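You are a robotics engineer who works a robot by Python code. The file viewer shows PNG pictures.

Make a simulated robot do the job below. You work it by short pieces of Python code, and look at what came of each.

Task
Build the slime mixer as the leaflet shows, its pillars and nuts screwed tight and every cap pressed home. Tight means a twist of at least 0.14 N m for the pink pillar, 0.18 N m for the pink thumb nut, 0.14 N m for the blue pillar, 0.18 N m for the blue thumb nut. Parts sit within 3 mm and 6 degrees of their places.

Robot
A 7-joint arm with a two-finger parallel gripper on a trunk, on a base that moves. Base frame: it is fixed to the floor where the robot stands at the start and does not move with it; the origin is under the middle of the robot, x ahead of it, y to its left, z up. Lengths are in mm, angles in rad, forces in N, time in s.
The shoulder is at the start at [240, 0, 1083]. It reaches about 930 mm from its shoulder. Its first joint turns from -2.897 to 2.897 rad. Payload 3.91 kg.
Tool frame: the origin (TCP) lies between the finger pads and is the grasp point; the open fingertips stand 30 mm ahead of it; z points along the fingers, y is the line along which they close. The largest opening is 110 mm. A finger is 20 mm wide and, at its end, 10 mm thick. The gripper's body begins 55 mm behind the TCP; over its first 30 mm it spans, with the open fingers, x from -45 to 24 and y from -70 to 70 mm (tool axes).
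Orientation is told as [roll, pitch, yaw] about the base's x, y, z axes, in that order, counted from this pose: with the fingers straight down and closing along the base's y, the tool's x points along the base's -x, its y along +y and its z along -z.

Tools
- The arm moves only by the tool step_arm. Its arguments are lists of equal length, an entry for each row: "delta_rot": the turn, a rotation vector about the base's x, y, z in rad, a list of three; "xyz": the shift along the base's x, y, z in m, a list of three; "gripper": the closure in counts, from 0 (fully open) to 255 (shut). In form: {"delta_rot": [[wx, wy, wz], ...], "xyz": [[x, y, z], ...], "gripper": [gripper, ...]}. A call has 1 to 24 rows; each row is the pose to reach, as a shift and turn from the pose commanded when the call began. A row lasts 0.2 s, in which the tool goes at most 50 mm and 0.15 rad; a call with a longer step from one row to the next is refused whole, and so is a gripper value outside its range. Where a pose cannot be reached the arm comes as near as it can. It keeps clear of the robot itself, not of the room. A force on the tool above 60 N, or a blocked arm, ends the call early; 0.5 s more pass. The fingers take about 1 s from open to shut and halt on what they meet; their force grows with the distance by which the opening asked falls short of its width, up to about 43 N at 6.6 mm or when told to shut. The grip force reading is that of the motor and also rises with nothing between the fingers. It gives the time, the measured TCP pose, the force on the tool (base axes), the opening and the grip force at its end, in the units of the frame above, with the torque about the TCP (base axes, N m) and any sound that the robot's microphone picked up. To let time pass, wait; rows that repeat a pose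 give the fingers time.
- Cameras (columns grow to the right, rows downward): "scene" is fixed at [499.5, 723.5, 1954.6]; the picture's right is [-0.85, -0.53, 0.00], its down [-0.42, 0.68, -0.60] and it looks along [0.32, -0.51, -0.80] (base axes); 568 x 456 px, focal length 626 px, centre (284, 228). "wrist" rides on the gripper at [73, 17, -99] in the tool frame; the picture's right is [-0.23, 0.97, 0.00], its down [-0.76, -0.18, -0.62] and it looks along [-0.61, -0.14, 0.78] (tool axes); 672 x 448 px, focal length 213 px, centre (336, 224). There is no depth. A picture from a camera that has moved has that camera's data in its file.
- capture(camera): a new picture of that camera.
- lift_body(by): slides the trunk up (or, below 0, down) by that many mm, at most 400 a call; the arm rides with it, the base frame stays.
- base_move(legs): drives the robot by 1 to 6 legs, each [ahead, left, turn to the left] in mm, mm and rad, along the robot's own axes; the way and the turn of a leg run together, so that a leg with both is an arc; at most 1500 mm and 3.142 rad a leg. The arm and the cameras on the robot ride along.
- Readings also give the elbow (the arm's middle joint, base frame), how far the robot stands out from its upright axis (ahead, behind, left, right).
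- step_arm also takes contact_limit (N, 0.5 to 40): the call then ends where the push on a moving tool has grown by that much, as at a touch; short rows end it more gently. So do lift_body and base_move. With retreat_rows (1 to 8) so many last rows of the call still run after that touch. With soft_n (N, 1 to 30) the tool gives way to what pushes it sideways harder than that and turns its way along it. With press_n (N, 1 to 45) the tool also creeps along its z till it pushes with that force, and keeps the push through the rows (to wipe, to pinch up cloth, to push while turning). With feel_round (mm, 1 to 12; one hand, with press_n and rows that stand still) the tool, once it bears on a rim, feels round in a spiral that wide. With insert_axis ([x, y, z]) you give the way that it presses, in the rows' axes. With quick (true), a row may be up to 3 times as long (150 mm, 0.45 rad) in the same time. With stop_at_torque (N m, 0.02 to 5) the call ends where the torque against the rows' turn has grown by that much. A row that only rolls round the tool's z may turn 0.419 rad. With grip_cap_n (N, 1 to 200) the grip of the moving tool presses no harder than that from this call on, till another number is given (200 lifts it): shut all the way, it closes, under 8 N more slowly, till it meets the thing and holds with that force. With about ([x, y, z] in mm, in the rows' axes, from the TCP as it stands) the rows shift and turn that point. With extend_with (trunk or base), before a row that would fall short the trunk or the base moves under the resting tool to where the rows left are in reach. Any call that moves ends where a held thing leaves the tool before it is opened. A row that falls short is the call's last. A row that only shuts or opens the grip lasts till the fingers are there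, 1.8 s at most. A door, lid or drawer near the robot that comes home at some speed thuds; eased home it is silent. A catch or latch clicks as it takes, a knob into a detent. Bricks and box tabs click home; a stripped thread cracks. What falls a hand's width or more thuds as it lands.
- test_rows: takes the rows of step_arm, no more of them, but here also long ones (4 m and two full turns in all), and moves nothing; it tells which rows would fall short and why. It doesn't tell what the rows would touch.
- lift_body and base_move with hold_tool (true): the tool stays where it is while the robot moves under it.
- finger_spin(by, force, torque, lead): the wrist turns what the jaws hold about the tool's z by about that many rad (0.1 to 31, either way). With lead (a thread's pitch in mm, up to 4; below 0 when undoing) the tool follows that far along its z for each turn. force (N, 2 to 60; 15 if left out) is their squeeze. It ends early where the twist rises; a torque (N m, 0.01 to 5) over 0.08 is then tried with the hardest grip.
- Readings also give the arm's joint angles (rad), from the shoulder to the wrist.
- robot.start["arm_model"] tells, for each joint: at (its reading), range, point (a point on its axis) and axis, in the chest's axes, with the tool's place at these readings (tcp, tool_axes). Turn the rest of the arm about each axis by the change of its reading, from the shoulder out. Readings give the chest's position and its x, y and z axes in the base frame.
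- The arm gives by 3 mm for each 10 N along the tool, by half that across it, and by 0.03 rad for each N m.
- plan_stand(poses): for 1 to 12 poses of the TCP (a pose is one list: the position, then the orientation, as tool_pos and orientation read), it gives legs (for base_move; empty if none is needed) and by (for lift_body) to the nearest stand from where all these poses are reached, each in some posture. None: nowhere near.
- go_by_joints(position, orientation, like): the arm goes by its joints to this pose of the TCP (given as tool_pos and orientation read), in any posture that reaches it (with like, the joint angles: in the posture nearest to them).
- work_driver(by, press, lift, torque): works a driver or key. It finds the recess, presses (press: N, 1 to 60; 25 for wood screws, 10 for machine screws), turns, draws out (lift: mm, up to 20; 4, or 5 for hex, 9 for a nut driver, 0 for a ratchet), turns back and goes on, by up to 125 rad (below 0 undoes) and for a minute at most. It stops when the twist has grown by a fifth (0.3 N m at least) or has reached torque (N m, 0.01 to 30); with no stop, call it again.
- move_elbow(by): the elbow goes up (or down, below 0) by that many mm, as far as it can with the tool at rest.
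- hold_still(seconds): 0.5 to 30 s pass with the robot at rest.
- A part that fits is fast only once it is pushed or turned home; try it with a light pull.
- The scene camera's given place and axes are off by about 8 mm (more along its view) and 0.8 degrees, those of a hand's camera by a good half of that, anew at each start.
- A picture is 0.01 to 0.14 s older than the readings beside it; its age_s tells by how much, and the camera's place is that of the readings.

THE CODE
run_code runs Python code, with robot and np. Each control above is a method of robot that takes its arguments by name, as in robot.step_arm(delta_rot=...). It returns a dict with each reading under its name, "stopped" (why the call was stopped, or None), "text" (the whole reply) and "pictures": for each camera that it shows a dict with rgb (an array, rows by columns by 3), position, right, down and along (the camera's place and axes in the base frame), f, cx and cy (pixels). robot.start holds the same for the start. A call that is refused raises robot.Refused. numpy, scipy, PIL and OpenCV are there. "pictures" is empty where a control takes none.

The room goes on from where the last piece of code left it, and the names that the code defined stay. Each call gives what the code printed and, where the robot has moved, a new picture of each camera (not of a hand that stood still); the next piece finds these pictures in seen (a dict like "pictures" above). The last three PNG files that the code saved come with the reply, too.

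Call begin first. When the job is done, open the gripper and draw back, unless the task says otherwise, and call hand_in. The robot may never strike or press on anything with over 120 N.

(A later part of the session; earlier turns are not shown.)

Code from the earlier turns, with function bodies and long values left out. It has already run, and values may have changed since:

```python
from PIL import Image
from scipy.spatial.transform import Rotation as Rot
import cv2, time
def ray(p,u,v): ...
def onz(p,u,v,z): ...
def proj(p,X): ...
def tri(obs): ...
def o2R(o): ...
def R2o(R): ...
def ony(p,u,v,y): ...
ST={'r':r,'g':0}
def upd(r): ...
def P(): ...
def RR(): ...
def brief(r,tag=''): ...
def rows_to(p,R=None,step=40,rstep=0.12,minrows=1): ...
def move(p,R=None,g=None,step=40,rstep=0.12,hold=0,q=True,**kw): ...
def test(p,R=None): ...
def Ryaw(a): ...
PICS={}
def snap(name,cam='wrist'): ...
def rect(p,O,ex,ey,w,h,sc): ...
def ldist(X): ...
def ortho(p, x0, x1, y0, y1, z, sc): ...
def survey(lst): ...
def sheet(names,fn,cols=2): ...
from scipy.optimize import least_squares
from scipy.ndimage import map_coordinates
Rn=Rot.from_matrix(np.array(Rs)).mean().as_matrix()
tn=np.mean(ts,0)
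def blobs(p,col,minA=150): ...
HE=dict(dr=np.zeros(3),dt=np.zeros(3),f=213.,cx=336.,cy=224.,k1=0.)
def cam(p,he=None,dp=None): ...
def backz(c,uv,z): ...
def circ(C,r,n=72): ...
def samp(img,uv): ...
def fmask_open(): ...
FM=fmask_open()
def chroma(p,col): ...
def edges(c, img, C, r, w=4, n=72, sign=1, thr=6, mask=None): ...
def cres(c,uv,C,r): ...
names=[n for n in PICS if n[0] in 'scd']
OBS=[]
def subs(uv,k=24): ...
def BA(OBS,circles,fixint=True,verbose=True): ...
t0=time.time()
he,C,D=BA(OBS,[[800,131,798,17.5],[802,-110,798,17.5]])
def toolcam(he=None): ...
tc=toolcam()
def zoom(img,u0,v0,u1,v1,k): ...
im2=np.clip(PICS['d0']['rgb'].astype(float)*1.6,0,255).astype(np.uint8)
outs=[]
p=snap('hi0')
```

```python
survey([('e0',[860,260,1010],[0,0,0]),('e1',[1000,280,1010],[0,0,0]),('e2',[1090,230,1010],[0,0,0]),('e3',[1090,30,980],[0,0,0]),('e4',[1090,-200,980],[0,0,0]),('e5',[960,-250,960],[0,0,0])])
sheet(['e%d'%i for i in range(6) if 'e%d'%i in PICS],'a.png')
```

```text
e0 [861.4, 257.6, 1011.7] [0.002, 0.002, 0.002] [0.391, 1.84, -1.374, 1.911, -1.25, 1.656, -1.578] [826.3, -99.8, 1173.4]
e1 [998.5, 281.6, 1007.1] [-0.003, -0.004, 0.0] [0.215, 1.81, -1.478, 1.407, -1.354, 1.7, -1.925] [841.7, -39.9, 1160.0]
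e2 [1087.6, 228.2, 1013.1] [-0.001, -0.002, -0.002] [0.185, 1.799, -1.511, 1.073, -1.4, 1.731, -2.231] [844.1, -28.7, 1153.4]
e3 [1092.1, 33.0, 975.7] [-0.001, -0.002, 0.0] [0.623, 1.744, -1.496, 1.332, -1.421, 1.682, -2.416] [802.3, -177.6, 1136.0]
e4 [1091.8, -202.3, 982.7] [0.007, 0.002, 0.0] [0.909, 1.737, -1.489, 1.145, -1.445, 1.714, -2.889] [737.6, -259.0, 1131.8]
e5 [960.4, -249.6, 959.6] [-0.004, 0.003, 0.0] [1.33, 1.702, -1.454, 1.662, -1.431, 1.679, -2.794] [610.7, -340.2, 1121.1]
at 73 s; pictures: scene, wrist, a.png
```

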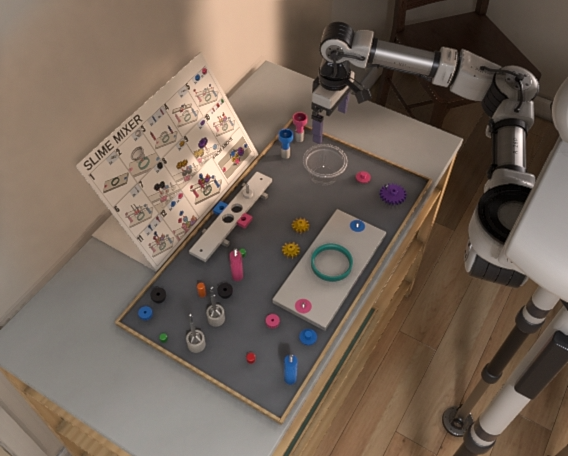

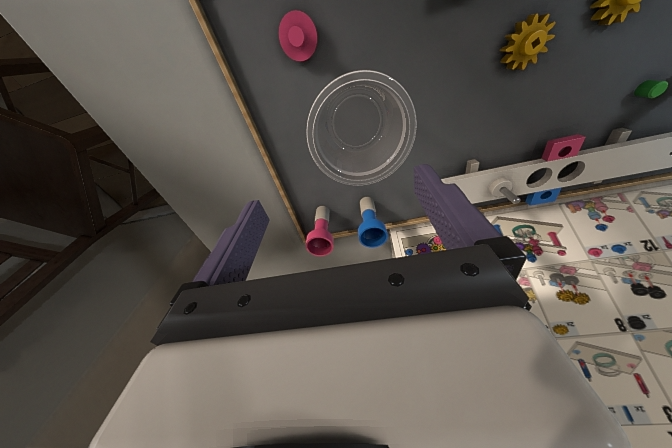

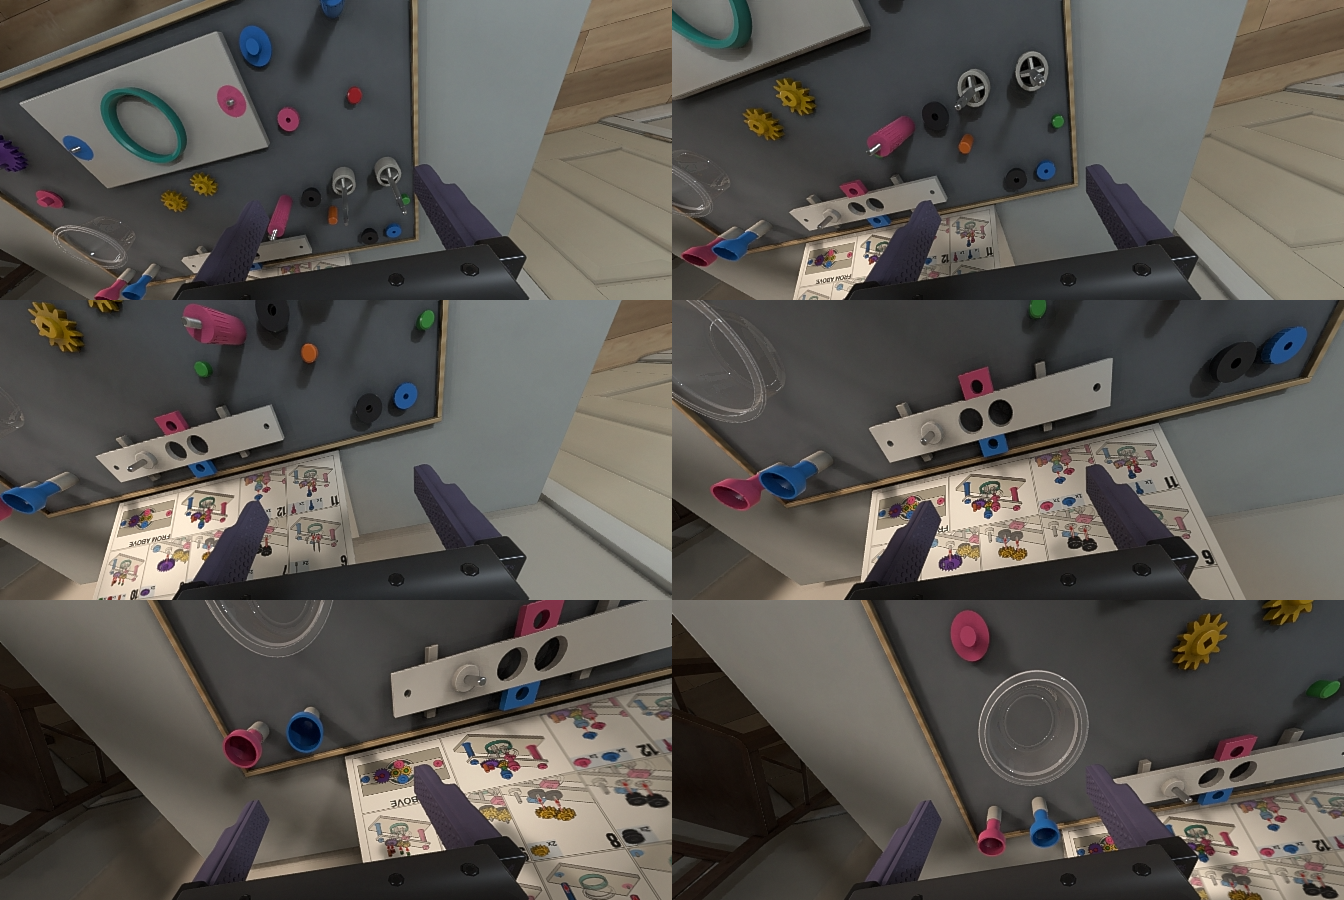

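```python
def C_(n): return cam(PICS[n])
def T(*obs): 
    X,e=tri([(C_(n),u,v) for n,u,v in obs]); return X,np.abs(e).max()
print('whisk1 tip',T(('s0',371,131),('s2',648,224),('e0',347,222)))
print('whisk2 tip',T(('s0',497,103),('hi0',573,210),('e0',405,213)))
print('pink pillar tip',T(('s0',238,182),('s3',541,85),('e1',197,152)))
print('funnel blue',T(('e4',304,133),('e5',372,235),('s4',342,220)))
print('funnel pink',T(('e4',242,149),('e5',319,245),('s4',284,230)))
print('bridge holeL',T(('s0',293,214),('e3',425,87),('e2',266,126),('s3',458,172)))
print('bridge holeR',T(('e3',218,143),('e2',116,168),('e4',407.5,93)))
print('post tip',T(('e4',484,82),('e5',517,200),('s4',503,177)))
from scipy.spatial import ConvexHull
def frame_ax(a,b): return Rot.from_rotvec([a,b,0]).as_matrix()
def hulls(c,O,segs,A=None,n=48):
    H=[]
    for z0,r0,z1,r1 in segs:
        X=np.vstack([circ([0,0,z0],r0,n),circ([0,0,z1],r1,n)])
        if A is not None: X=X@A.T
        uv=proj(c,X+O); H.append(uv[ConvexHull(uv).vertices])
    return H
def sdist(H,uv):
    out=[]
    for h in H:
        e=np.roll(h,-1,0)-h; nr=np.c_[e[:,1],-e[:,0]]; nr/=np.linalg.norm(nr,axis=1)[:,None]
        out.append((uv@nr.T-np.sum(nr*h,1)).max(1))
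    return np.min(out,0)
def siledges(H,img,w=4,thr=8,mask=None,sp=2.0):
    Q=[];N=[]
    for h in H:
        hh=np.vstack([h,h[:1]]); L=np.r_[0,np.cumsum(np.linalg.norm(np.diff(hh,axis=0),axis=1))]; t=np.arange(0,L[-1],sp)
        f=lambda t:np.c_[np.interp(t%L[-1],L,hh[:,0]),np.interp(t%L[-1],L,hh[:,1])]
        q=f(t); e=f(t+1)-f(t-1); nr=np.c_[e[:,1],-e[:,0]]; nr/=np.linalg.norm(nr,axis=1)[:,None]
        k=sdist(H,q)>-0.2; Q.append(q[k]);N.append(nr[k])
    uv=np.vstack(Q);nr=np.vstack(N)
    ss=np.arange(-w,w+0.01,0.25); pts=uv[:,None]+nr[:,None]*ss[None,:,None]
    g=samp(img,pts-nr[:,None]*0.75)-samp(img,pts+nr[:,None]*0.75); out=[];Hh,W=img.shape
    for i in range(len(uv)):
        j=g[i].argmax()
        if g[i,j]<thr or j<2 or j>len(ss)-3: continue
        lo,hi=max(0,j-5),min(len(ss),j+6); ww=np.clip(g[i,lo:hi]-0.5*g[i,j],0,None); q=uv[i]+nr[i]*(ww@ss[lo:hi]/ww.sum())
        if not(3<q[0]<W-3 and 3<q[1]<Hh-3): continue
        if mask is not None and mask[int(q[1]),int(q[0])]: continue
        out.append(q)
    return np.array(out).reshape(-1,2)
def visible(c,X,m=8):
    d=np.array(X)-c['position']
    if d@c['along']<30: return False
    u,v=proj(c,X); return m<u<672-m and m<v<448-m and not FM[int(v),int(u)]
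def fitsolid(cams,col,model,x0,sig,ws=(7,3,2),thr=8,mask='FM',show=None,k=6):
    # model(x)->(O,segs[,A]); sig = prior sd
    x=np.array(x0,float);x0=x.copy();sig=np.array(sig,float); mask=FM if isinstance(mask,str) else mask
    imgs=[chroma(c,col) if isinstance(col,str) else col(c) for c in cams]
    for w in ws:
        E=[siledges(hulls(c,*model(x)),im,w,thr,mask) for c,im in zip(cams,imgs)]
        def f(x): return np.concatenate([sdist(hulls(c,*model(x)),e) for c,e in zip(cams,E) if len(e)]+[(x-x0)/sig*0.5])
        o=least_squares(f,x,loss='cauchy',f_scale=max(0.4,w/4),x_scale=np.minimum(sig,1),diff_step=None); x=o.x
    if show:
        tiles=[]
        for c,e in zip(cams,E):
            H=hulls(c,*model(x)); al=np.vstack(H); ce=(al.min(0)+al.max(0))/2; hw=max(np.ptp(al,axis=0))/2+8; kk=330/(2*hw)
            M=np.array([[kk,0,165-kk*(ce[0]-0.5)],[0,kk,165-kk*(ce[1]-0.5)]]); t=cv2.warpAffine(np.clip(c['rgb']*1.4,0,255).astype(np.uint8),M,(330,330),flags=cv2.INTER_CUBIC)
            for h in H: cv2.polylines(t,[np.round(((h-ce)*kk+165)*8).astype(np.int32)],True,(255,255,0),1,cv2.LINE_AA,3)
            tiles.append(t)
        TILES.extend(tiles[:k])
    return x,np.median(np.abs(o.fun[:-len(x)])),[len(e) for e in E]
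TILES=[]
def flush(fn='a.png',cols=4):
    t=list(TILES); TILES.clear()
    while len(t)%cols: t.append(np.zeros_like(t[0]))
    Image.fromarray(np.vstack([np.hstack(t[i:i+cols]) for i in range(0,len(t),cols)])).save(fn)
def views(X,nmax=6,pref=None):
    L=[(np.linalg.norm(C_(n)['position']-X),n) for n in (pref or PICS) if n[0]!='L' and PICS[n]['f']<400 and visible(C_(n),X,25)]
    return [n for d,n in sorted(L)[:nmax]]
cyl=lambda x:(np.array([x[0],x[1],0]),[(x[2],x[4],x[3],x[4])])
PART={}
for nm,col,(n,u,v),h,r_ in [('pinknut','pink',('hi0',424,113),12,15),('red','red',('hi0',502,86),20,9),('green1','green',('e2',202,69),18,8),('green2','green',('e1',386,121),18,8),('orange','orange',('e2',309,53),35,7.5),('bluenut','blue',('e2',405,96),12,15)]:
    X=onz(C_(n),u,v,792+h/2); vs=views(X)
    x,e,ne=fitsolid([C_(v) for v in vs],col,cyl,[X[0],X[1],792,792+h,r_],[10,10,5,8,3],show=True,k=2)
    PART[nm]=x; print(nm,x,e.round(2),vs,ne)
flush()
```

```text
whisk1 tip (array([942.06, 252.34, 912.09]), np.float64(2.5))
whisk2 tip (array([943.77, 323.08, 911.9 ]), np.float64(1.2))
pink pillar tip (array([964.02, 140.86, 894.07]), np.float64(0.7))
funnel blue (array([1065.69, -227.85,  863.08]), np.float64(0.4))
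funnel pink (array([1065.72, -297.17,  863.15]), np.float64(0.9))
bridge holeL (array([1063.41,  137.75,  809.31]), np.float64(1.3))
bridge holeR (array([1065.42, -112.39,  809.53]), np.float64(0.7))
post tip (array([1066.14,  -49.92,  842.94]), np.float64(1.0))
pinknut [836.68 198.05 792.79 802.66  14.06] 0.29 ['d8', 's1', 'c9', 'd0', 'd4', 's2'] [37, 43, 64, 74, 54, 58]
red [830.19 290.33 786.33 800.7    8.49] 0.34 ['d8', 's1', 'e0', 'hi0', 'd4', 's2'] [55, 28, 25, 32, 31, 53]
green1 [987.8   85.81 787.38 801.13   7.19] 0.34 ['s3', 'd1', 's0', 'c8', 's2', 'e2'] [27, 36, 8, 31, 20, 27]
green2 [1008.02  347.64  787.79  801.22    7.19] 0.26 ['s0', 'e1', 'd8', 'e0', 'hi0', 's2'] [26, 20, 30, 9, 20, 14]
orange [1003.78  218.73  790.91  822.51    7.66] 0.4 ['s0', 'e2', 's3', 'e1', 's1', 'd0'] [31, 28, 48, 26, 28, 37]
bluenut [1074.24  323.51  792.53  802.39   13.9 ] 0.43 ['e2', 'e1', 'e3', 's3', 'c9', 'e0'] [40, 30, 65, 48, 47, 23]
at 73 s; pictures: a.png
```

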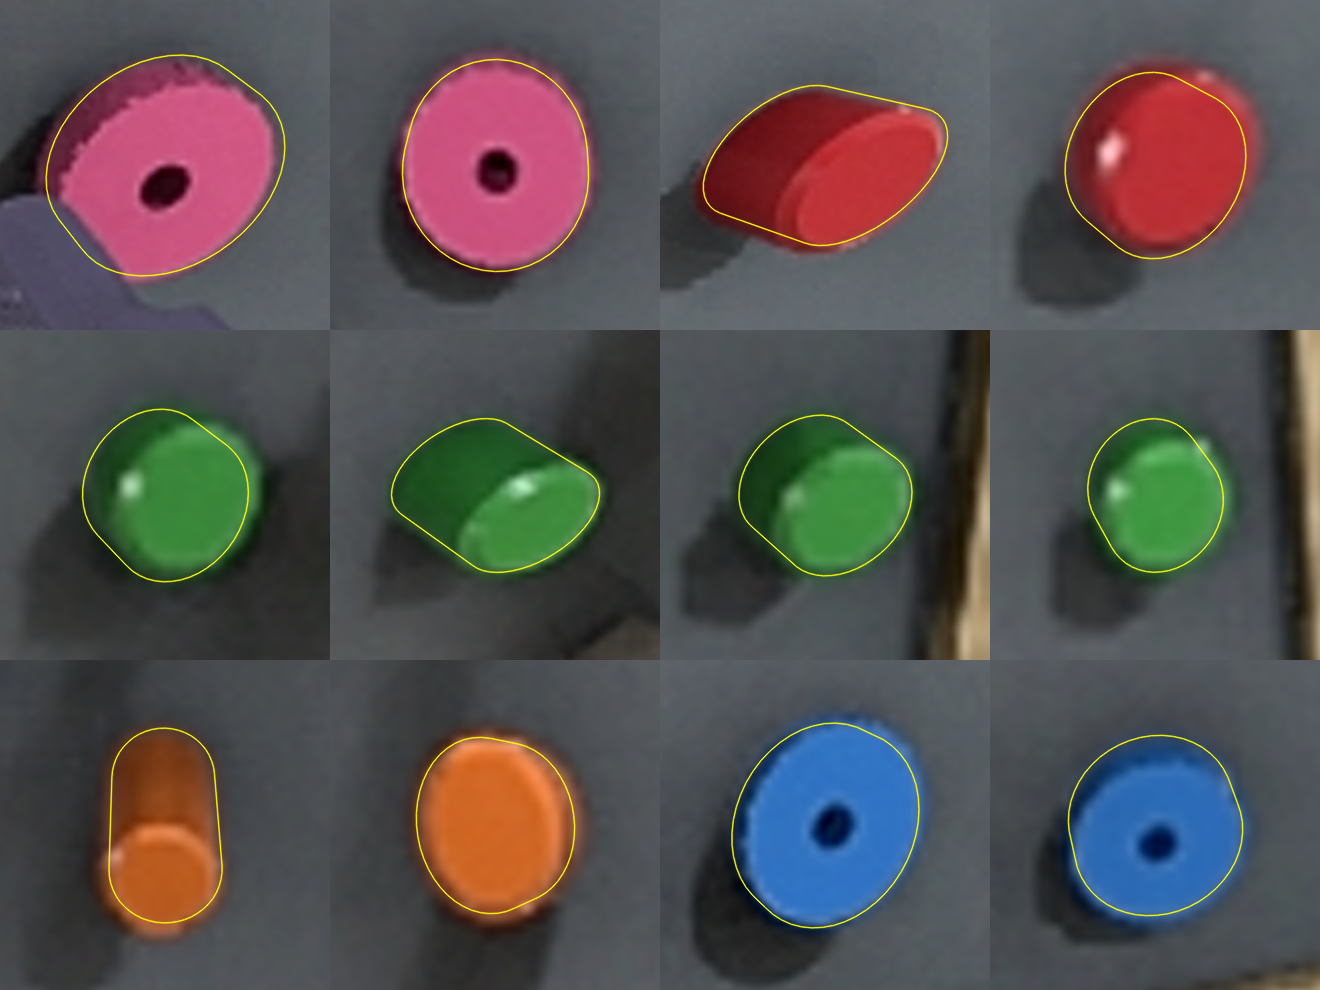

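```python
SPOT=[np.array([799.05,135.68,803.9,17.9]),np.array([800.66,-113.92,803.9,17.85])]
def locate(p,mask=None,pri=(1.5,0.004),which=(0,1)):
    mask=FM if mask is None else mask
    dp=np.zeros(6)
    for w in (6,2.5):
        c=cam(p,dp=dp);E=[(k,edges(c,chroma(p,('pink','blue')[k]),SPOT[k][:3],SPOT[k][3],w=w,thr=15,mask=mask)) for k in which]
        def f(x):
            c=cam(p,dp=x*[1,1,1,1e-3,1e-3,1e-3])
            return np.concatenate([cres(c,uv,SPOT[k][:3],SPOT[k][3])/0.3 for k,uv in E if len(uv)]+[x[:3]/pri[0],x[3:]*1e-3/pri[1]])
        o=least_squares(f,dp/[1,1,1,1e-3,1e-3,1e-3],loss='soft_l1'); dp=o.x*[1,1,1,1e-3,1e-3,1e-3]
    return dp,[len(e[1]) for e in E]
def toolpose(c):
    tc=toolcam(); R=c['R']@tc['R'].T; return c['position']-R@tc['position'],R
def rel(d,dr=(0,0,0),n=1,hold=0,**kw):
    d=np.array(d,float);dr=np.array(dr,float)
    xyz=[list(d*(i+1)/n/1000) for i in range(n)];rot=[list(dr*(i+1)/n) for i in range(n)]
    xyz+=[xyz[-1]]*hold;rot+=[rot[-1]]*hold
    return upd(robot.step_arm(delta_rot=rot,xyz=xyz,gripper=[ST['g']]*len(xyz),**kw))
move([830,10,960],Ryaw(0)); move([830,10,900],Ryaw(0))
acc=np.zeros(3)
for d in [(0,0,0),(0,0,0),(0.5,0,0),(0.5,0,0),(0,0.5,0),(0,0.5,0),(-1,0,0),(0,-1,0),(0,0,-10),(0,0,-10),(0,0,20),(5,5,0),(-5,-5,0)]:
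    r=rel(d,hold=2); acc+=d; p=snap('tmp'); dp,ne=locate(p); tp,tR=toolpose(cam(p,dp=dp)); rp,rR=toolpose(cam(p,dp=np.zeros(6)))
    print(acc,'true-acc',tp-acc,(R2o(tR)*1000).round(1),'| pic-acc',rp-acc,(R2o(rR)*1000).round(1),'| read-acc',P()-acc,r['orientation'],r['clock'])
```

```text
[0. 0. 0.] true-acc [829.45   7.96 900.39] [ 1.1 -1.9 -2.4] | pic-acc [829.54   7.84 899.95] [ 3.6 -1.3 -1.1] | read-acc [829.6   7.3 901. ] [0.003, 0.0, -0.002] 76.2
[0. 0. 0.] true-acc [829.51   7.95 900.41] [ 1.  -1.5 -2.4] | pic-acc [829.54   7.82 899.95] [ 3.5 -1.3 -1.2] | read-acc [829.6   7.3 901. ] [0.003, 0.0, -0.002] 76.9
[0.5 0.  0. ] true-acc [829.13   7.91 899.37] [ 1.3 -0.4 -2.3] | pic-acc [829.63   7.59 900.06] [ 3.9 -0.2 -0.9] | read-acc [828.7   8.1 899.2] [0.003, 0.0, -0.002] 77.6
[1. 0. 0.] true-acc [829.45   8.41 899.36] [ 1.3 -0.6 -2.4] | pic-acc [829.96   8.74 900.01] [ 2.9 -0.6 -1.5] | read-acc [829.9   8.5 897.7] [0.003, 0.0, -0.002] 78.3
[1.  0.5 0. ] true-acc [828.83   8.79 899.41] [ 1.3 -1.9 -2.3] | pic-acc [828.48   8.72 899.68] [ 4.  -1.8 -1.9] | read-acc [829.6   9.  899.6] [0.003, 0.0, -0.002] 79.0
[1. 1. 0.] true-acc [828.87   8.21 899.38] [ 1.5 -1.6 -2.3] | pic-acc [828.47   8.21 899.67] [ 4.  -1.7 -2. ] | read-acc [829.6   8.4 899.6] [0.003, 0.0, -0.002] 79.7
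[0. 1. 0.] true-acc [828.5    8.6  899.38] [ 1.2 -1.2 -2.3] | pic-acc [829.22   8.16 899.33] [ 3.  -0.9 -0.1] | read-acc [828.3   8.6 899.4] [0.003, 0.0, -0.002] 80.4
[0. 0. 0.] true-acc [829.1    8.69 899.44] [ 1.  -1.1 -2.5] | pic-acc [829.23   9.05 900.04] [ 3.9 -1.2 -1.4] | read-acc [828.6   8.6 898.6] [0.003, 0.0, -0.002] 81.1
[  0.   0. -10.] true-acc [828.94   8.85 898.53] [ 2.  -0.7 -2.1] | pic-acc [829.34   8.61 898.85] [ 5.1 -0.3 -0.9] | read-acc [830.    7.4 899. ] [0.006, -0.001, -0.001] 81.8
[  0.   0. -20.] true-acc [828.94   8.63 898.94] [ 1.3 -0.7 -2.1] | pic-acc [828.67   6.89 898.57] [ 4.9 -0.5 -0.9] | read-acc [828.    7.5 899.1] [0.004, -0.001, -0.001] 82.5
[0. 0. 0.] true-acc [828.86   8.72 899.01] [ 0.6 -1.7 -2.5] | pic-acc [828.95   9.54 899.19] [ 4.4 -2.1  0.5] | read-acc [828.8   7.6 899.4] [0.004, -0.003, -0.001] 83.2
[5. 5. 0.] true-acc [828.59   8.25 899.21] [ 1.2 -0.6 -1.9] | pic-acc [828.69   7.8  899.13] [2.3 0.7 1.5] | read-acc [829.    8.  899.3] [0.004, -0.001, -0.001] 83.9
[0. 0. 0.] true-acc [829.     8.4  898.03] [ 1.5 -0.5 -2.7] | pic-acc [829.05   8.37 897.74] [ 4.9 -0.2  0.3] | read-acc [828.2   7.8 897.8] [0.004, -0.003, -0.001] 84.6
at 85 s; pictures: scene, wrist
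```

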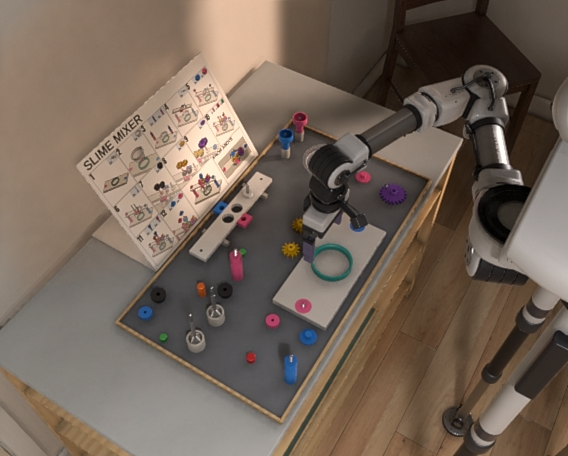

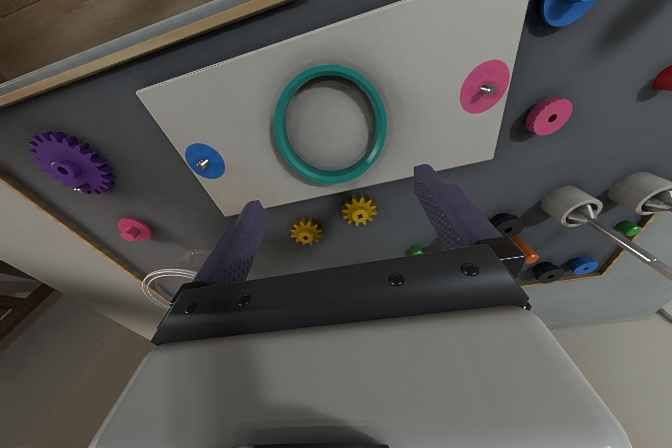

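```python
ST['cp']=np.array([828.9,8.3,898.9]);ST['cR']=o2R([0.003,-0.001,-0.0015])
def sync(a=1.0):
    ST['cp']=ST['cp']+a*(P()-ST['cp'])
    ST['cR']=Rot.from_rotvec(a*Rot.from_matrix(RR()@ST['cR'].T).as_rotvec()).as_matrix()@ST['cR']
def send(xyz,rot,g=None,blend=0.2,**kw):
    if g is None: g=[ST['g']]*len(xyz)
    ST['g']=g[-1]
    r=upd(robot.step_arm(delta_rot=[list(map(float,x)) for x in rot],xyz=[list(np.array(x,float)/1000) for x in xyz],gripper=[float(x) for x in g],**kw))
    if r['stopped'] or any(k in kw for k in('press_n','soft_n','about')): sync()
    else:
        ST['cp']=ST['cp']+xyz[-1]; ST['cR']=Rot.from_rotvec(rot[-1]).as_matrix()@ST['cR']
        if np.linalg.norm(P()-ST['cp'])>6: print('  (off by',P()-ST['cp'],')')
        if np.linalg.norm(r['ft_force'])<3.5: sync(blend)
    return r
def rel(d,dr=(0,0,0),n=None,hold=1,**kw):
    d=np.array(d,float);dr=np.array(dr,float)
    if n is None: n=int(max(1,np.ceil(np.linalg.norm(d)/35),np.ceil(np.linalg.norm(dr)/0.12)))
    xyz=[d*(i+1)/n for i in range(n)]+[d]*hold;rot=[dr*(i+1)/n for i in range(n)]+[dr]*hold
    return send(xyz,rot,**kw)
def rows_to(p,R=None,step=40,rstep=0.12,minrows=1):
    dp=np.array(p,float)-ST['cp']
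    dr=np.zeros(3) if R is None else Rot.from_matrix(R@ST['cR'].T).as_rotvec()
    n=int(max(minrows,np.ceil(np.linalg.norm(dp)/step),np.ceil(np.linalg.norm(dr)/rstep)))
    return dp,dr,n
def move(p,R=None,g=None,step=35,rstep=0.12,hold=1,q=True,**kw):
    if g is not None: ST['g']=g
    dp,dr,n=rows_to(p,R,step,rstep)
    k=int(np.ceil(n/(24-hold))); m=int(np.ceil(n/k))
    for j in range(k):
        r=rel(dp/k,dr/k,m,hold if j==k-1 else 0,**kw)
        if r['stopped']: break
    if not q or r['stopped']: brief(r)
    return r
def W2G(w): return float(np.clip(255*(1-w/110.2),0,255))
def grip(w,cap=None,n=2):
    kw={} if cap is None else dict(grip_cap_n=cap)
    return send([np.zeros(3)]*n,[np.zeros(3)]*n,[W2G(w)]*n,blend=0,**kw)
def still(t=0.6):
    r=upd(robot.hold_still(seconds=t)); return r
def snap(name,cam='wrist'):
    r=robot.capture(camera=cam); p=dict(r['pictures'][cam]); p['tp']=ST['cp'].copy(); p['tR']=ST['cR'].copy(); p['w']=ST['r']['grip_width']; PICS[name]=p
    return p
r=grip(0); brief(r)
move([835,88,850],Ryaw(0),q=False)
p=snap('closed0')
r=rel([0,0,-22],n=16,contact_limit=3); brief(r); r=still(); brief(r)
rel([0,0,3]);r=still(); brief(r)
```

```text
t 86.4 p [828.4, 7.9, 897.9] o [0.002, 0.003, 0.0] F [0.1, 0.2, 0.1] T [-0.03, 0.02, -0.03] w 0.1 ff 32.8 stop None
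    mean force: [-0.01, -0.04, 0.0] | joints allow a turn about the tool's z of: [5.061, -1.047]
 t 87.5 p [835.0, 86.3, 850.6] o [-0.005, -0.001, 0.002] F [0.4, -0.6, -0.2] T [0.04, -0.04, -0.05] w 0.1 ff 32.9 stop None
    joints allow a turn about the tool's z of: [4.712, -1.222]
 t 90.8 p [836.3, 87.1, 833.8] o [-0.006, -0.001, 0.0] F [0.3, 0.2, 0.6] T [0.02, 0.02, 0.02] w 0.1 ff 33.0 stop stopped in row 14: the force on the tool changed by as much as was asked; the commanded pose now lies on the row's line, as far along as the tool got
    joints allow a turn about the tool's z of: [4.712, -1.222] | stopped in row 14: the force on the tool changed by as much as was asked; the commanded pose now lies on the row's line, as far along as the tool got
 t 91.5 p [836.3, 87.1, 833.8] o [-0.006, -0.001, 0.0] F [-0.4, 0.4, -0.3] T [0.0, 0.01, -0.01] w 0.1 ff 32.9 stop None
    mean force: [-0.27, 0.06, 0.05]
 t 92.6 p [835.6, 88.8, 837.4] o [-0.006, -0.001, 0.0] F [-0.2, 0.5, -0.2] T [-0.01, 0.01, 0.01] w 0.1 ff 33.0 stop None
    mean force: [-0.33, -0.14, 0.47]
at 93 s; pictures: scene, wrist
```

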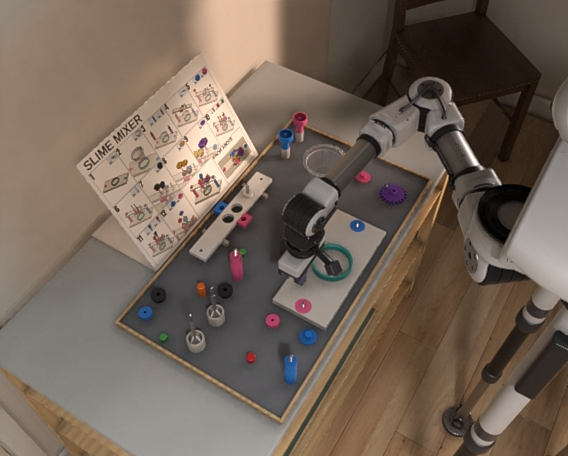

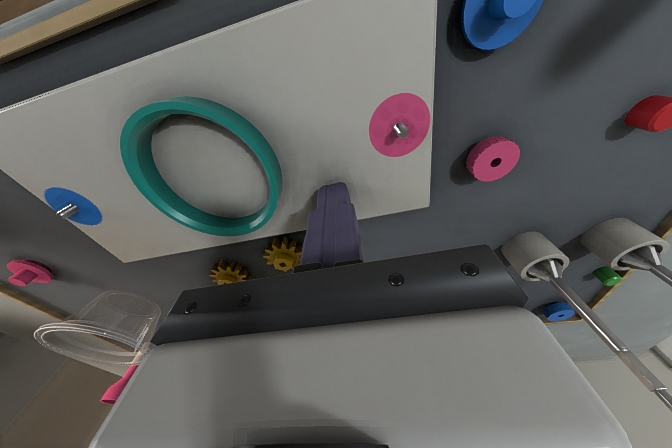

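```python
def creep(dz=0.5,nmax=14,fmax=3,dirn=(0,0,-1),verbose=True):
    out=[]
    for i in range(nmax):
        r=rel(np.array(dirn)*dz,hold=3,blend=0); F=mf(r); out.append((ST['cp'].copy(),F))
        if verbose: print('  cp',ST['cp'],'rd',r['tool_pos'],'F',F,'T',r['torque'])
        if np.linalg.norm(F)>fmax or r['stopped']: break
    return out
def mf(r): return np.array(r.get('mean force',r['ft_force']),float)
creep(0.6,10,4)
rel([0,0,30]); move([900,110,850],Ryaw(0)); move([900,110,824])
creep(0.7,12,3)
rel([0,0,40])
```

```text
cp [836.14  87.44 836.3 ] rd [835.6, 88.8, 837.4] F [-0.13 -0.21  0.29] T [0.0, -0.01, 0.0]
  cp [836.14  87.44 835.7 ] rd [834.5, 87.6, 834.4] F [-0.26  0.2  -0.02] T [-0.03, 0.01, 0.01]
  cp [836.14  87.44 835.1 ] rd [835.3, 88.2, 834.8] F [ 0.   -0.09 -0.27] T [0.0, -0.01, -0.01]
  cp [836.14  87.44 834.5 ] rd [835.3, 88.2, 834.8] F [ 0.08 -0.13 -0.62] T [0.03, -0.02, -0.02]
  cp [836.14  87.44 833.9 ] rd [835.3, 88.2, 834.3] F [0.18 0.08 1.19] T [0.01, 0.0, -0.01]
  cp [836.14  87.44 833.3 ] rd [835.2, 88.2, 834.3] F [ 0.18 -0.45  1.5 ] T [-0.01, -0.01, 0.0]
  cp [836.14  87.44 832.7 ] rd [835.2, 88.2, 834.3] F [ 1.28 -2.41  2.65] T [-0.04, -0.01, 0.04]
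  cp [836.14  87.44 832.1 ] rd [835.2, 88.2, 834.3] F [ 0.42 -0.62  5.66] T [0.0, -0.01, 0.0]
  cp [900.04 109.82 823.  ] rd [900.0, 110.4, 822.4] F [-0.54  0.17 -0.29] T [-0.04, -0.02, -0.01]
  cp [900.04 109.82 822.3 ] rd [899.6, 111.0, 821.3] F [-0.12  0.12  0.11] T [0.0, 0.05, 0.04]
  cp [900.04 109.82 821.6 ] rd [899.6, 111.0, 821.3] F [-0.25 -0.25 -0.1 ] T [0.01, -0.01, 0.01]
  cp [900.04 109.82 820.9 ] rd [899.1, 110.9, 821.1] F [-0.4   0.26 -0.14] T [0.01, -0.03, 0.04]
  cp [900.04 109.82 820.2 ] rd [900.7, 111.2, 819.0] F [-0.28 -0.05  0.14] T [-0.01, -0.01, -0.03]
  cp [900.04 109.82 819.5 ] rd [900.7, 111.2, 819.0] F [ 0.42 -0.21 -0.08] T [-0.03, 0.01, 0.01]
  cp [900.04 109.82 818.8 ] rd [900.1, 110.7, 818.6] F [ 0.15 -0.11  0.45] T [0.0, 0.02, 0.04]
  cp [900.04 109.82 818.1 ] rd [900.1, 110.7, 818.6] F [-0.15  0.33  0.47] T [0.03, 0.02, 0.01]
  cp [900.04 109.82 817.4 ] rd [900.1, 110.7, 818.5] F [-0.31 -0.22  2.32] T [0.0, -0.02, -0.01]
  cp [900.04 109.82 816.7 ] rd [899.8, 110.6, 818.5] F [1.78 1.03 2.42] T [0.01, -0.09, 0.01]
at 112 s; pictures: scene, wrist
```

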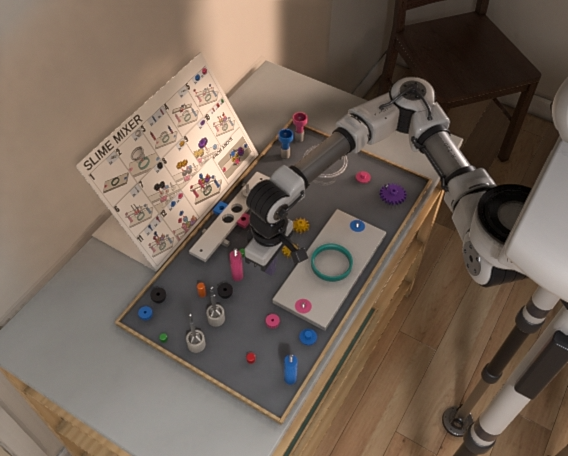

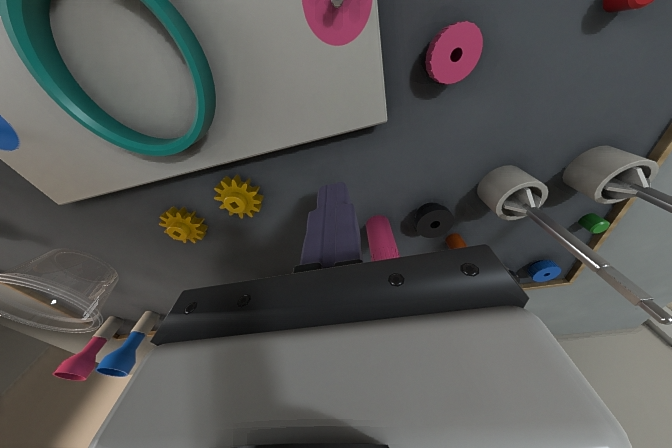

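```python
ZF=788.3;ZP=804.2
move([890,90,980],Ryaw(0)); grip(110.2)
survey([('b0',[900,-235,930],[0,0,0]),('b1',[985,-250,930],[0,0,0]),('b2',[945,-200,930],[0,0,-1.57])])
ims=[np.clip(zoom(PICS[n]['rgb'],186,0,486,260,3)*1.5,0,255).astype(np.uint8) for n in ('b0','b1','b2')]
ims.append(np.clip(zoom(PICS['closed0']['rgb'],10,250,200,415,5)[:780,:900]*1.3,0,255).astype(np.uint8))
Image.fromarray(np.vstack([np.hstack(ims[:2]),np.hstack(ims[2:])])).save('a.png')
```

```text
b0 [898.6, -234.0, 928.0] [-0.002, 0.001, -0.001] [1.482, 1.628, -1.459, 1.915, -1.48, 1.656, -2.702] [563.1, -350.9, 1099.2]
b1 [984.2, -248.7, 929.6] [-0.002, 0.001, 0.001] [1.264, 1.644, -1.487, 1.587, -1.497, 1.655, -2.813] [633.6, -327.6, 1101.4]
b2 [946.0, -200.0, 929.4] [-0.005, 0.0, -1.567] [1.328, 1.667, -1.501, 1.815, -1.457, 1.618, -1.082] [612.8, -338.6, 1114.6]
at 122 s; pictures: scene, wrist, a.png
```

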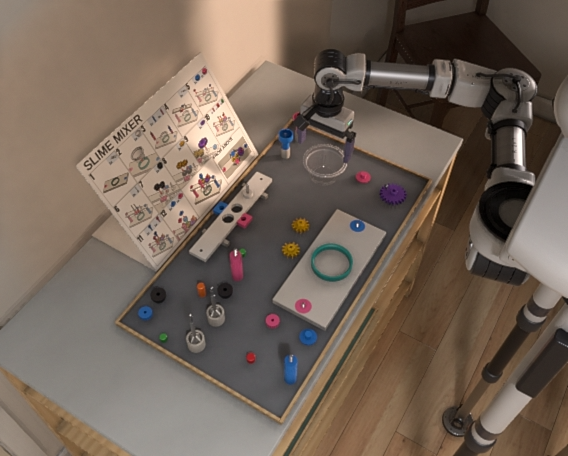

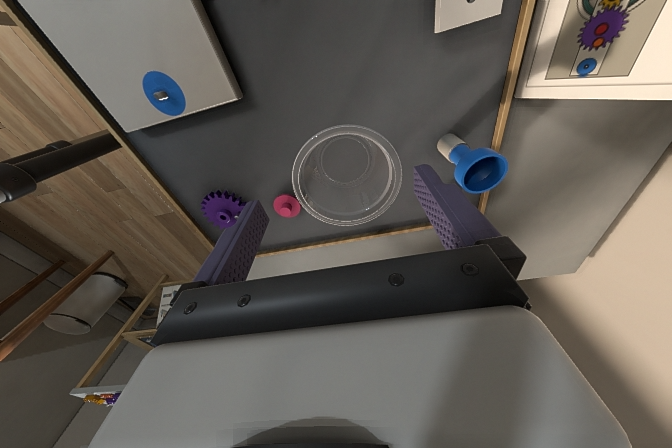

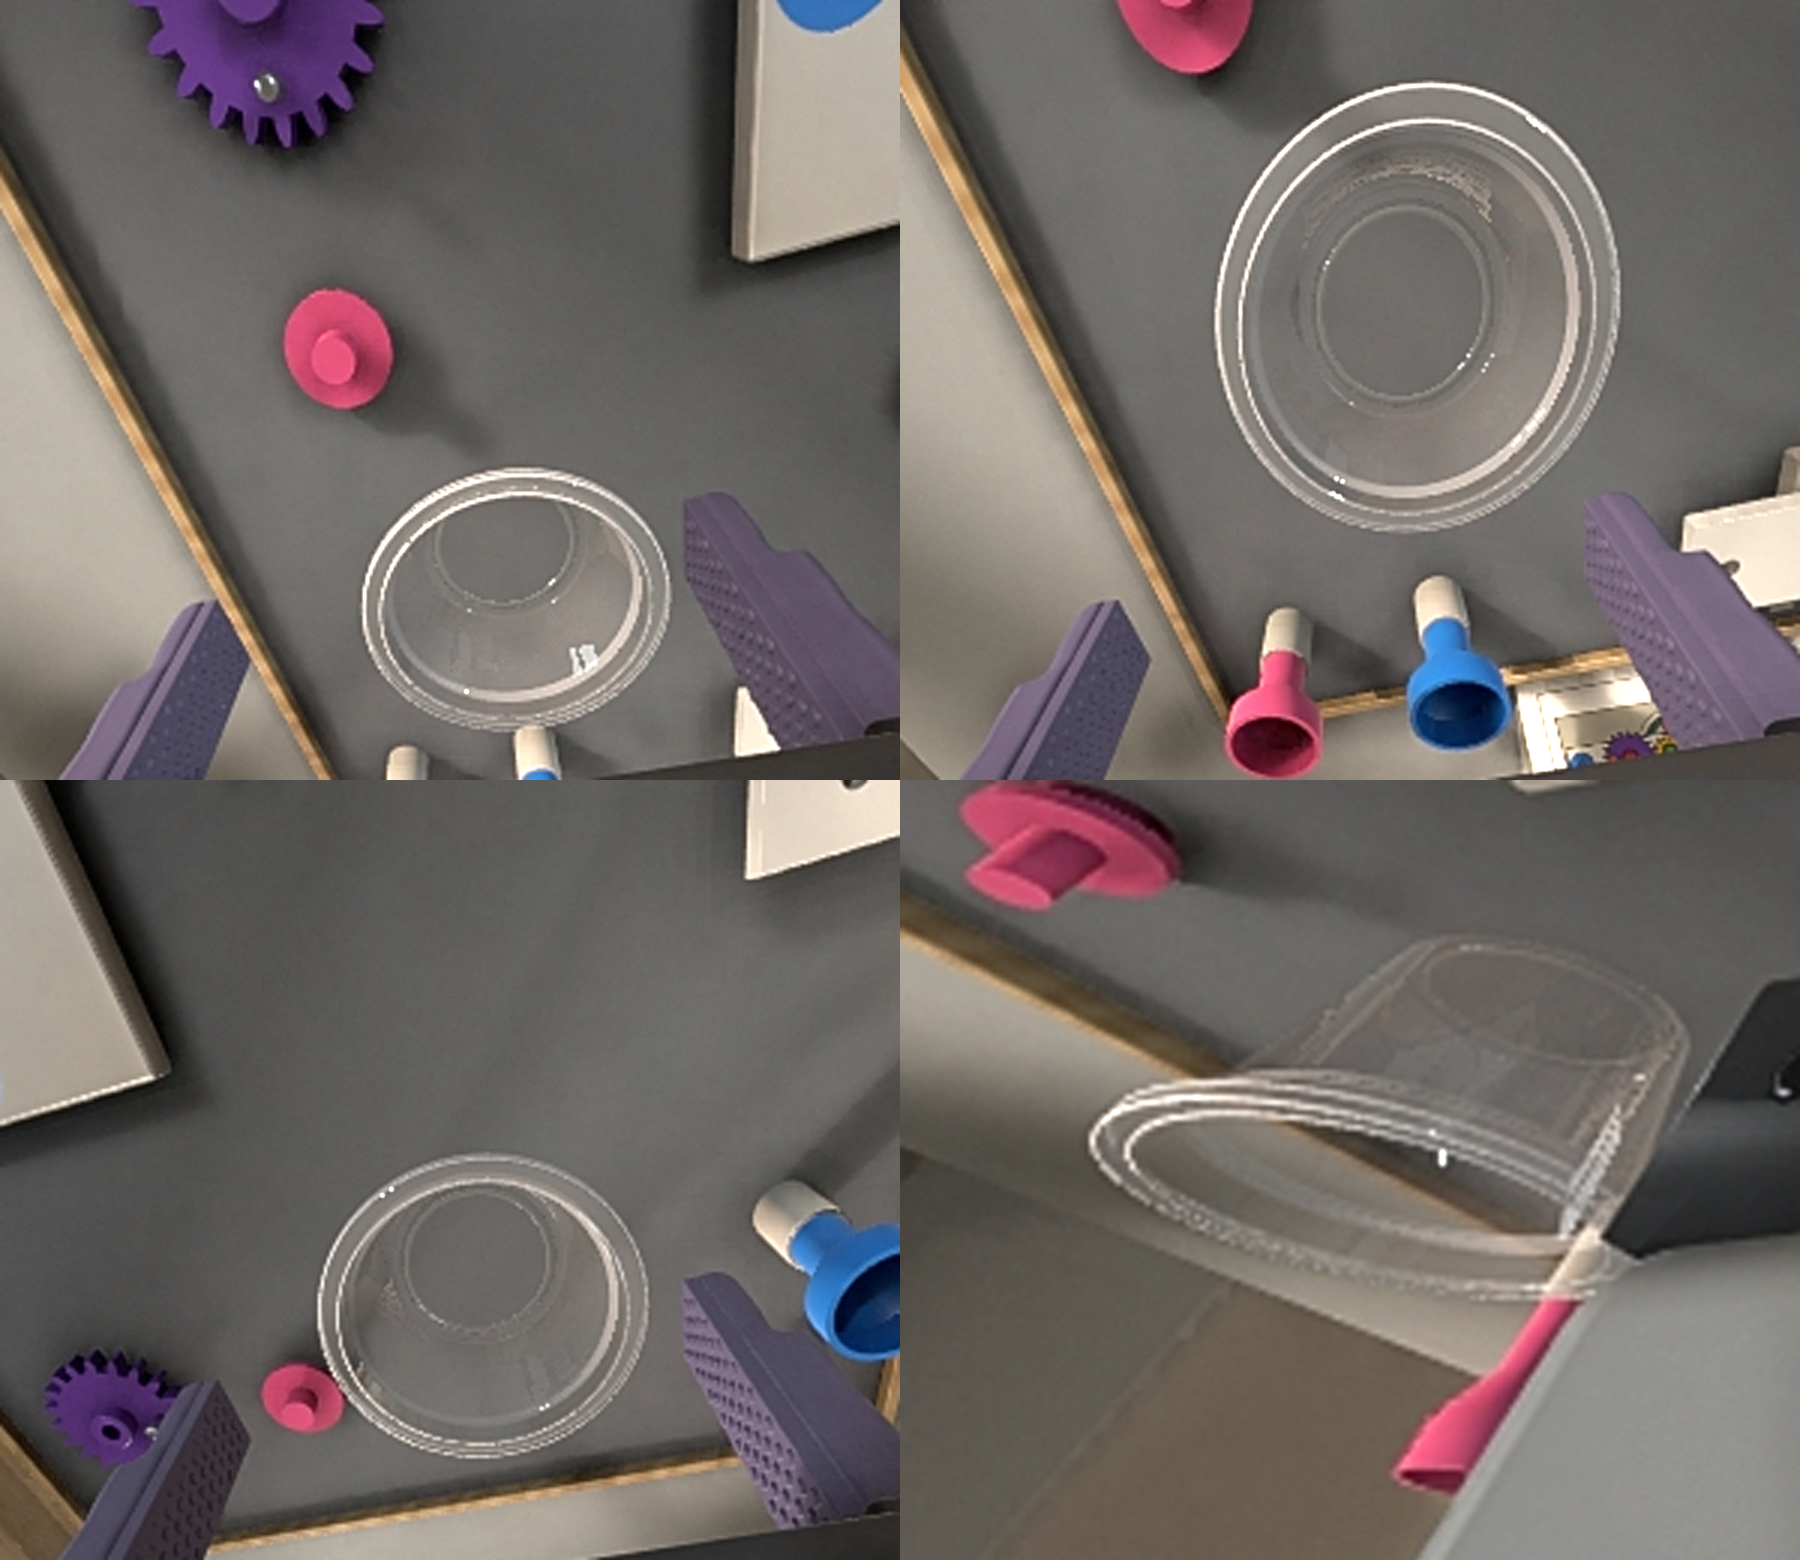

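```python
def fitcirc(cams,col,x0,sig=(10,10,10,5),ws=(6,3,2),sign=1,thr=6,mask='FM',show=False,k=3,n=72,keep=None):
    x=np.array(x0,float);x0=x.copy();sig=np.array(sig,float);mask=FM if isinstance(mask,str) else mask
    imgs=[chroma(c,col) if isinstance(col,str) else col(c) for c in cams]
    for w in ws:
        E=[edges(c,im,x[:3],x[3],w=w,sign=sign,thr=thr,mask=mask,n=n) for c,im in zip(cams,imgs)]
        if keep: E=[e[keep(c,backz(c,e,x[2]),x)] if len(e) else e for c,e in zip(cams,E)]
        o=least_squares(lambda x:np.concatenate([cres(c,e,x[:3],x[3]) for c,e in zip(cams,E) if len(e)]+[(x-x0)/sig*0.5]),x,loss='cauchy',f_scale=max(0.3,w/5),x_scale=np.minimum(sig,1)); x=o.x
    if show:
        for c in cams[:k]: tile(c,[circ(x[:3],x[3])])
    return x,round(float(np.median(np.abs(o.fun[:-4]))),2),[len(e) for e in E]
def tile(c,curves,pad=8,gain=1.4,S=330,closed=True):
    H=[proj(c,X) for X in curves]; al=np.vstack(H); ce=(al.min(0)+al.max(0))/2; hw=max(np.ptp(al,axis=0))/2+pad; kk=S/(2*hw)
    M=np.array([[kk,0,S/2-kk*(ce[0]-0.5)-0.5],[0,kk,S/2-kk*(ce[1]-0.5)-0.5]]); t=cv2.warpAffine(np.clip(c['rgb']*gain,0,255).astype(np.uint8),M,(S,S),flags=cv2.INTER_CUBIC)
    for h in H: cv2.polylines(t,[np.round(((h-ce)*kk+S/2-0.5)*8).astype(np.int32)],closed,(255,255,0),1,cv2.LINE_AA,3)
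    TILES.append(t)
X,e=T(('b0',358,199),('b1',358.7,102),('b2',347,175));print(X,e)
cs=[C_(n) for n in ('b0','b1','b2','e5')]
best=None
for r0 in (44,47,50):
    x=fitcirc(cs,'light',[*X,r0],ws=(3,2,2),thr=10); print(r0,x)
xb,e,ne=fitcirc(cs,'light',[*X,47],ws=(4,2,2),thr=10,show=True,k=4)
far=lambda c,X,x:((X[:,:2]-x[:2])@(x[:2]-c['position'][:2])>0)
cs=[C_(n) for n in ('d0','d1','d2','d3','d4','d8','closed0','c0','tmp')]
xr=fitsolid(cs,'teal',cyl,[800,11,804.2,820,47],[3,3,0.1,5,4],show=True,k=4);print(xr)
print(fitcirc(cs,'teal',[800,11,820,41],sign=-1,keep=lambda c,X,x:((X[:,:2]-x[:2])@(x[:2]-c['position'][:2])<-1500),show=True,k=4))
flush()
```

```text
[ 948.21 -219.62  828.74] 6.5
44 (array([ 949.63, -221.93,  834.71,   46.67]), 0.43, [44, 44, 54, 64])
47 (array([ 948.83, -221.63,  832.07,   47.72]), 0.68, [42, 34, 38, 48])
50 (array([ 947.47, -219.45,  833.66,   50.2 ]), 0.62, [42, 46, 40, 51])
(array([799.98,  11.22, 805.96, 819.2 ,  45.64]), np.float64(0.3327673279466694), [199, 145, 140, 148, 135, 166, 164, 173, 183])
(array([800.06,  11.2 , 815.94,  39.73]), 0.24, [18, 19, 27, 24, 25, 24, 24, 23, 18])
at 122 s; pictures: a.png
```

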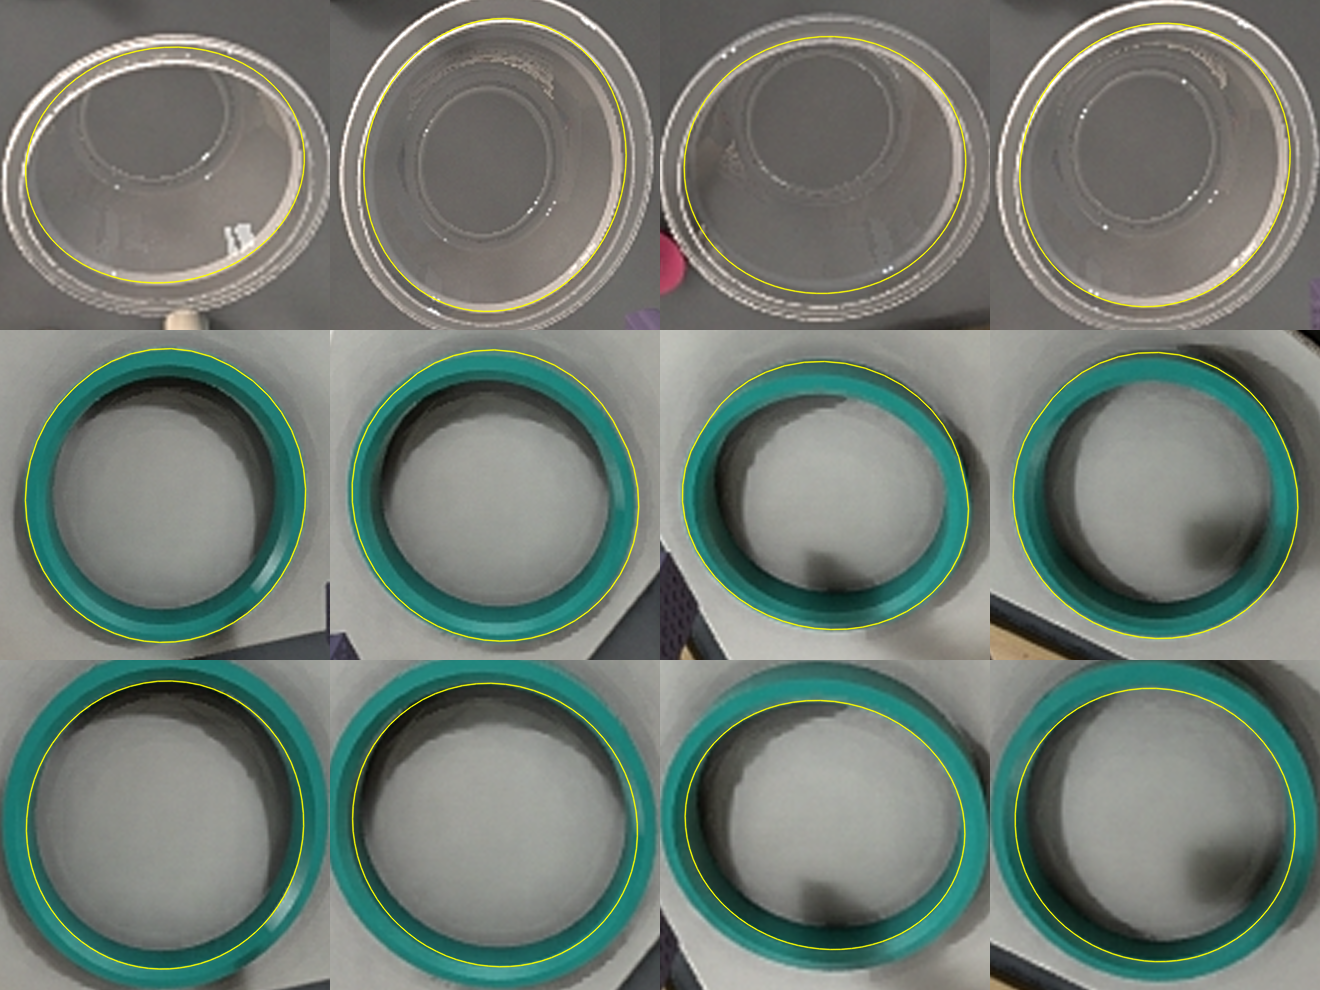

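```python
pts={'b0':[(362,600),(671,597),(515,467),(515,731)],'b1':[(1215-900,320),(1621-900,280),(1432-900,82),(1405-900,533)],'b2':[(318,1305-780),(650,1302-780),(480,1153-780),(485,1459-780)]}
E={n:np.array(v)/3+[186,0] for n,v in pts.items()}
o=least_squares(lambda x:np.concatenate([cres(C_(n),e,x[:3],x[3]) for n,e in E.items()]),[950,-222,840,54]);print(o.x,o.fun)
cs=[C_(n) for n in ('b0','b1','b2','e5','closed0')]
xb,e,ne=fitcirc(cs[:4],'light',o.x,ws=(2.5,2),thr=8,show=True,k=4);print(xb,e,ne)
for n in ('closed0','d8','s3','d5'):
    c=C_(n);tile(c,[circ(xb[:3],xb[3]),circ([xb[0],xb[1],ZF],35),circ([xb[0],xb[1],xb[2]-7],44)])
flush()
```

```text
[ 951.19 -222.1   841.68   54.57] [-0.17 -0.02  0.94  1.04  0.12 -0.27 -1.04  0.62  0.75 -1.54  0.7   0.47]
[ 950.96 -222.13  842.79   54.41] 0.34 [69, 71, 68, 72]
at 122 s; pictures: a.png
```

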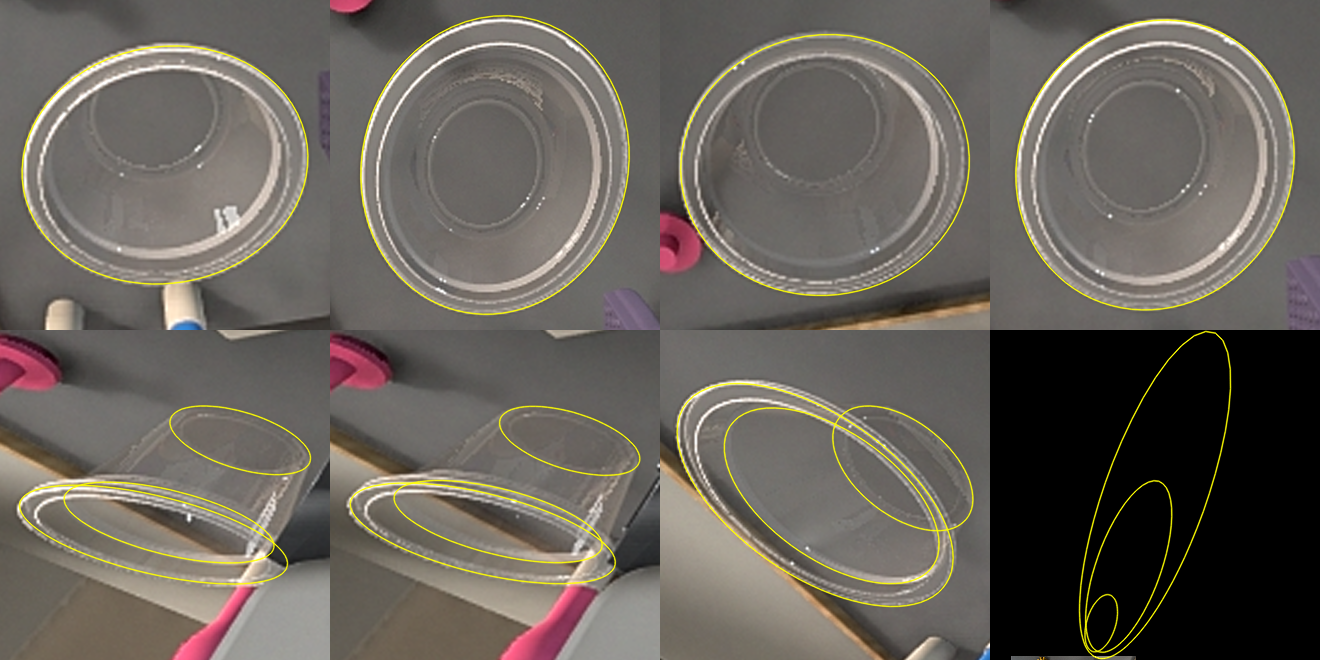

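```python
def camc(p):
    tc=toolcam(); Rc=p['tR']@tc['R']
    return dict(position=p['tp']+p['tR']@tc['position'],right=Rc[:,0],down=Rc[:,1],along=Rc[:,2],f=tc['f'],cx=tc['cx'],cy=tc['cy'],rgb=p['rgb'],R=Rc)
def look(name='tmp'):
    return camc(snap(name))
move([912,-222,900],Ryaw(0),q=False)
c=look('b3'); x,e,ne=fitcirc([c],'light',xb,sig=(3,3,0.5,0.3),ws=(3,2),thr=8,show=True); print(x,e,ne)
move([x[0]-40,x[1],862],Ryaw(0),step=10,q=False)
c=look('b4'); x,e,ne=fitcirc([c],'light',x,sig=(3,3,0.5,0.3),ws=(3,2),thr=8,show=True); print(x,e,ne,ST['cp'])
flush()
```

```text
t 125.0 p [910.9, -221.1, 900.0] o [0.002, -0.002, 0.001] F [0.1, 0.4, 0.1] T [-0.01, -0.01, 0.03] w 109.6 ff 0.0 stop None
    joints allow a turn about the tool's z of: [5.585, -0.175]
[ 950.69 -222.7   842.88   54.52] 0.22 [70]
 t 126.1 p [910.5, -223.4, 862.0] o [0.001, -0.003, -0.001] F [0.2, -0.1, -0.3] T [0.0, 0.02, 0.04] w 109.6 ff 0.0 stop None
    joints allow a turn about the tool's z of: [5.76, -0.175]
[ 950.83 -222.56  842.87   54.51] 0.18 [37] [ 910.65 -222.84  862.  ]
at 126 s; pictures: scene, wrist, a.png
```

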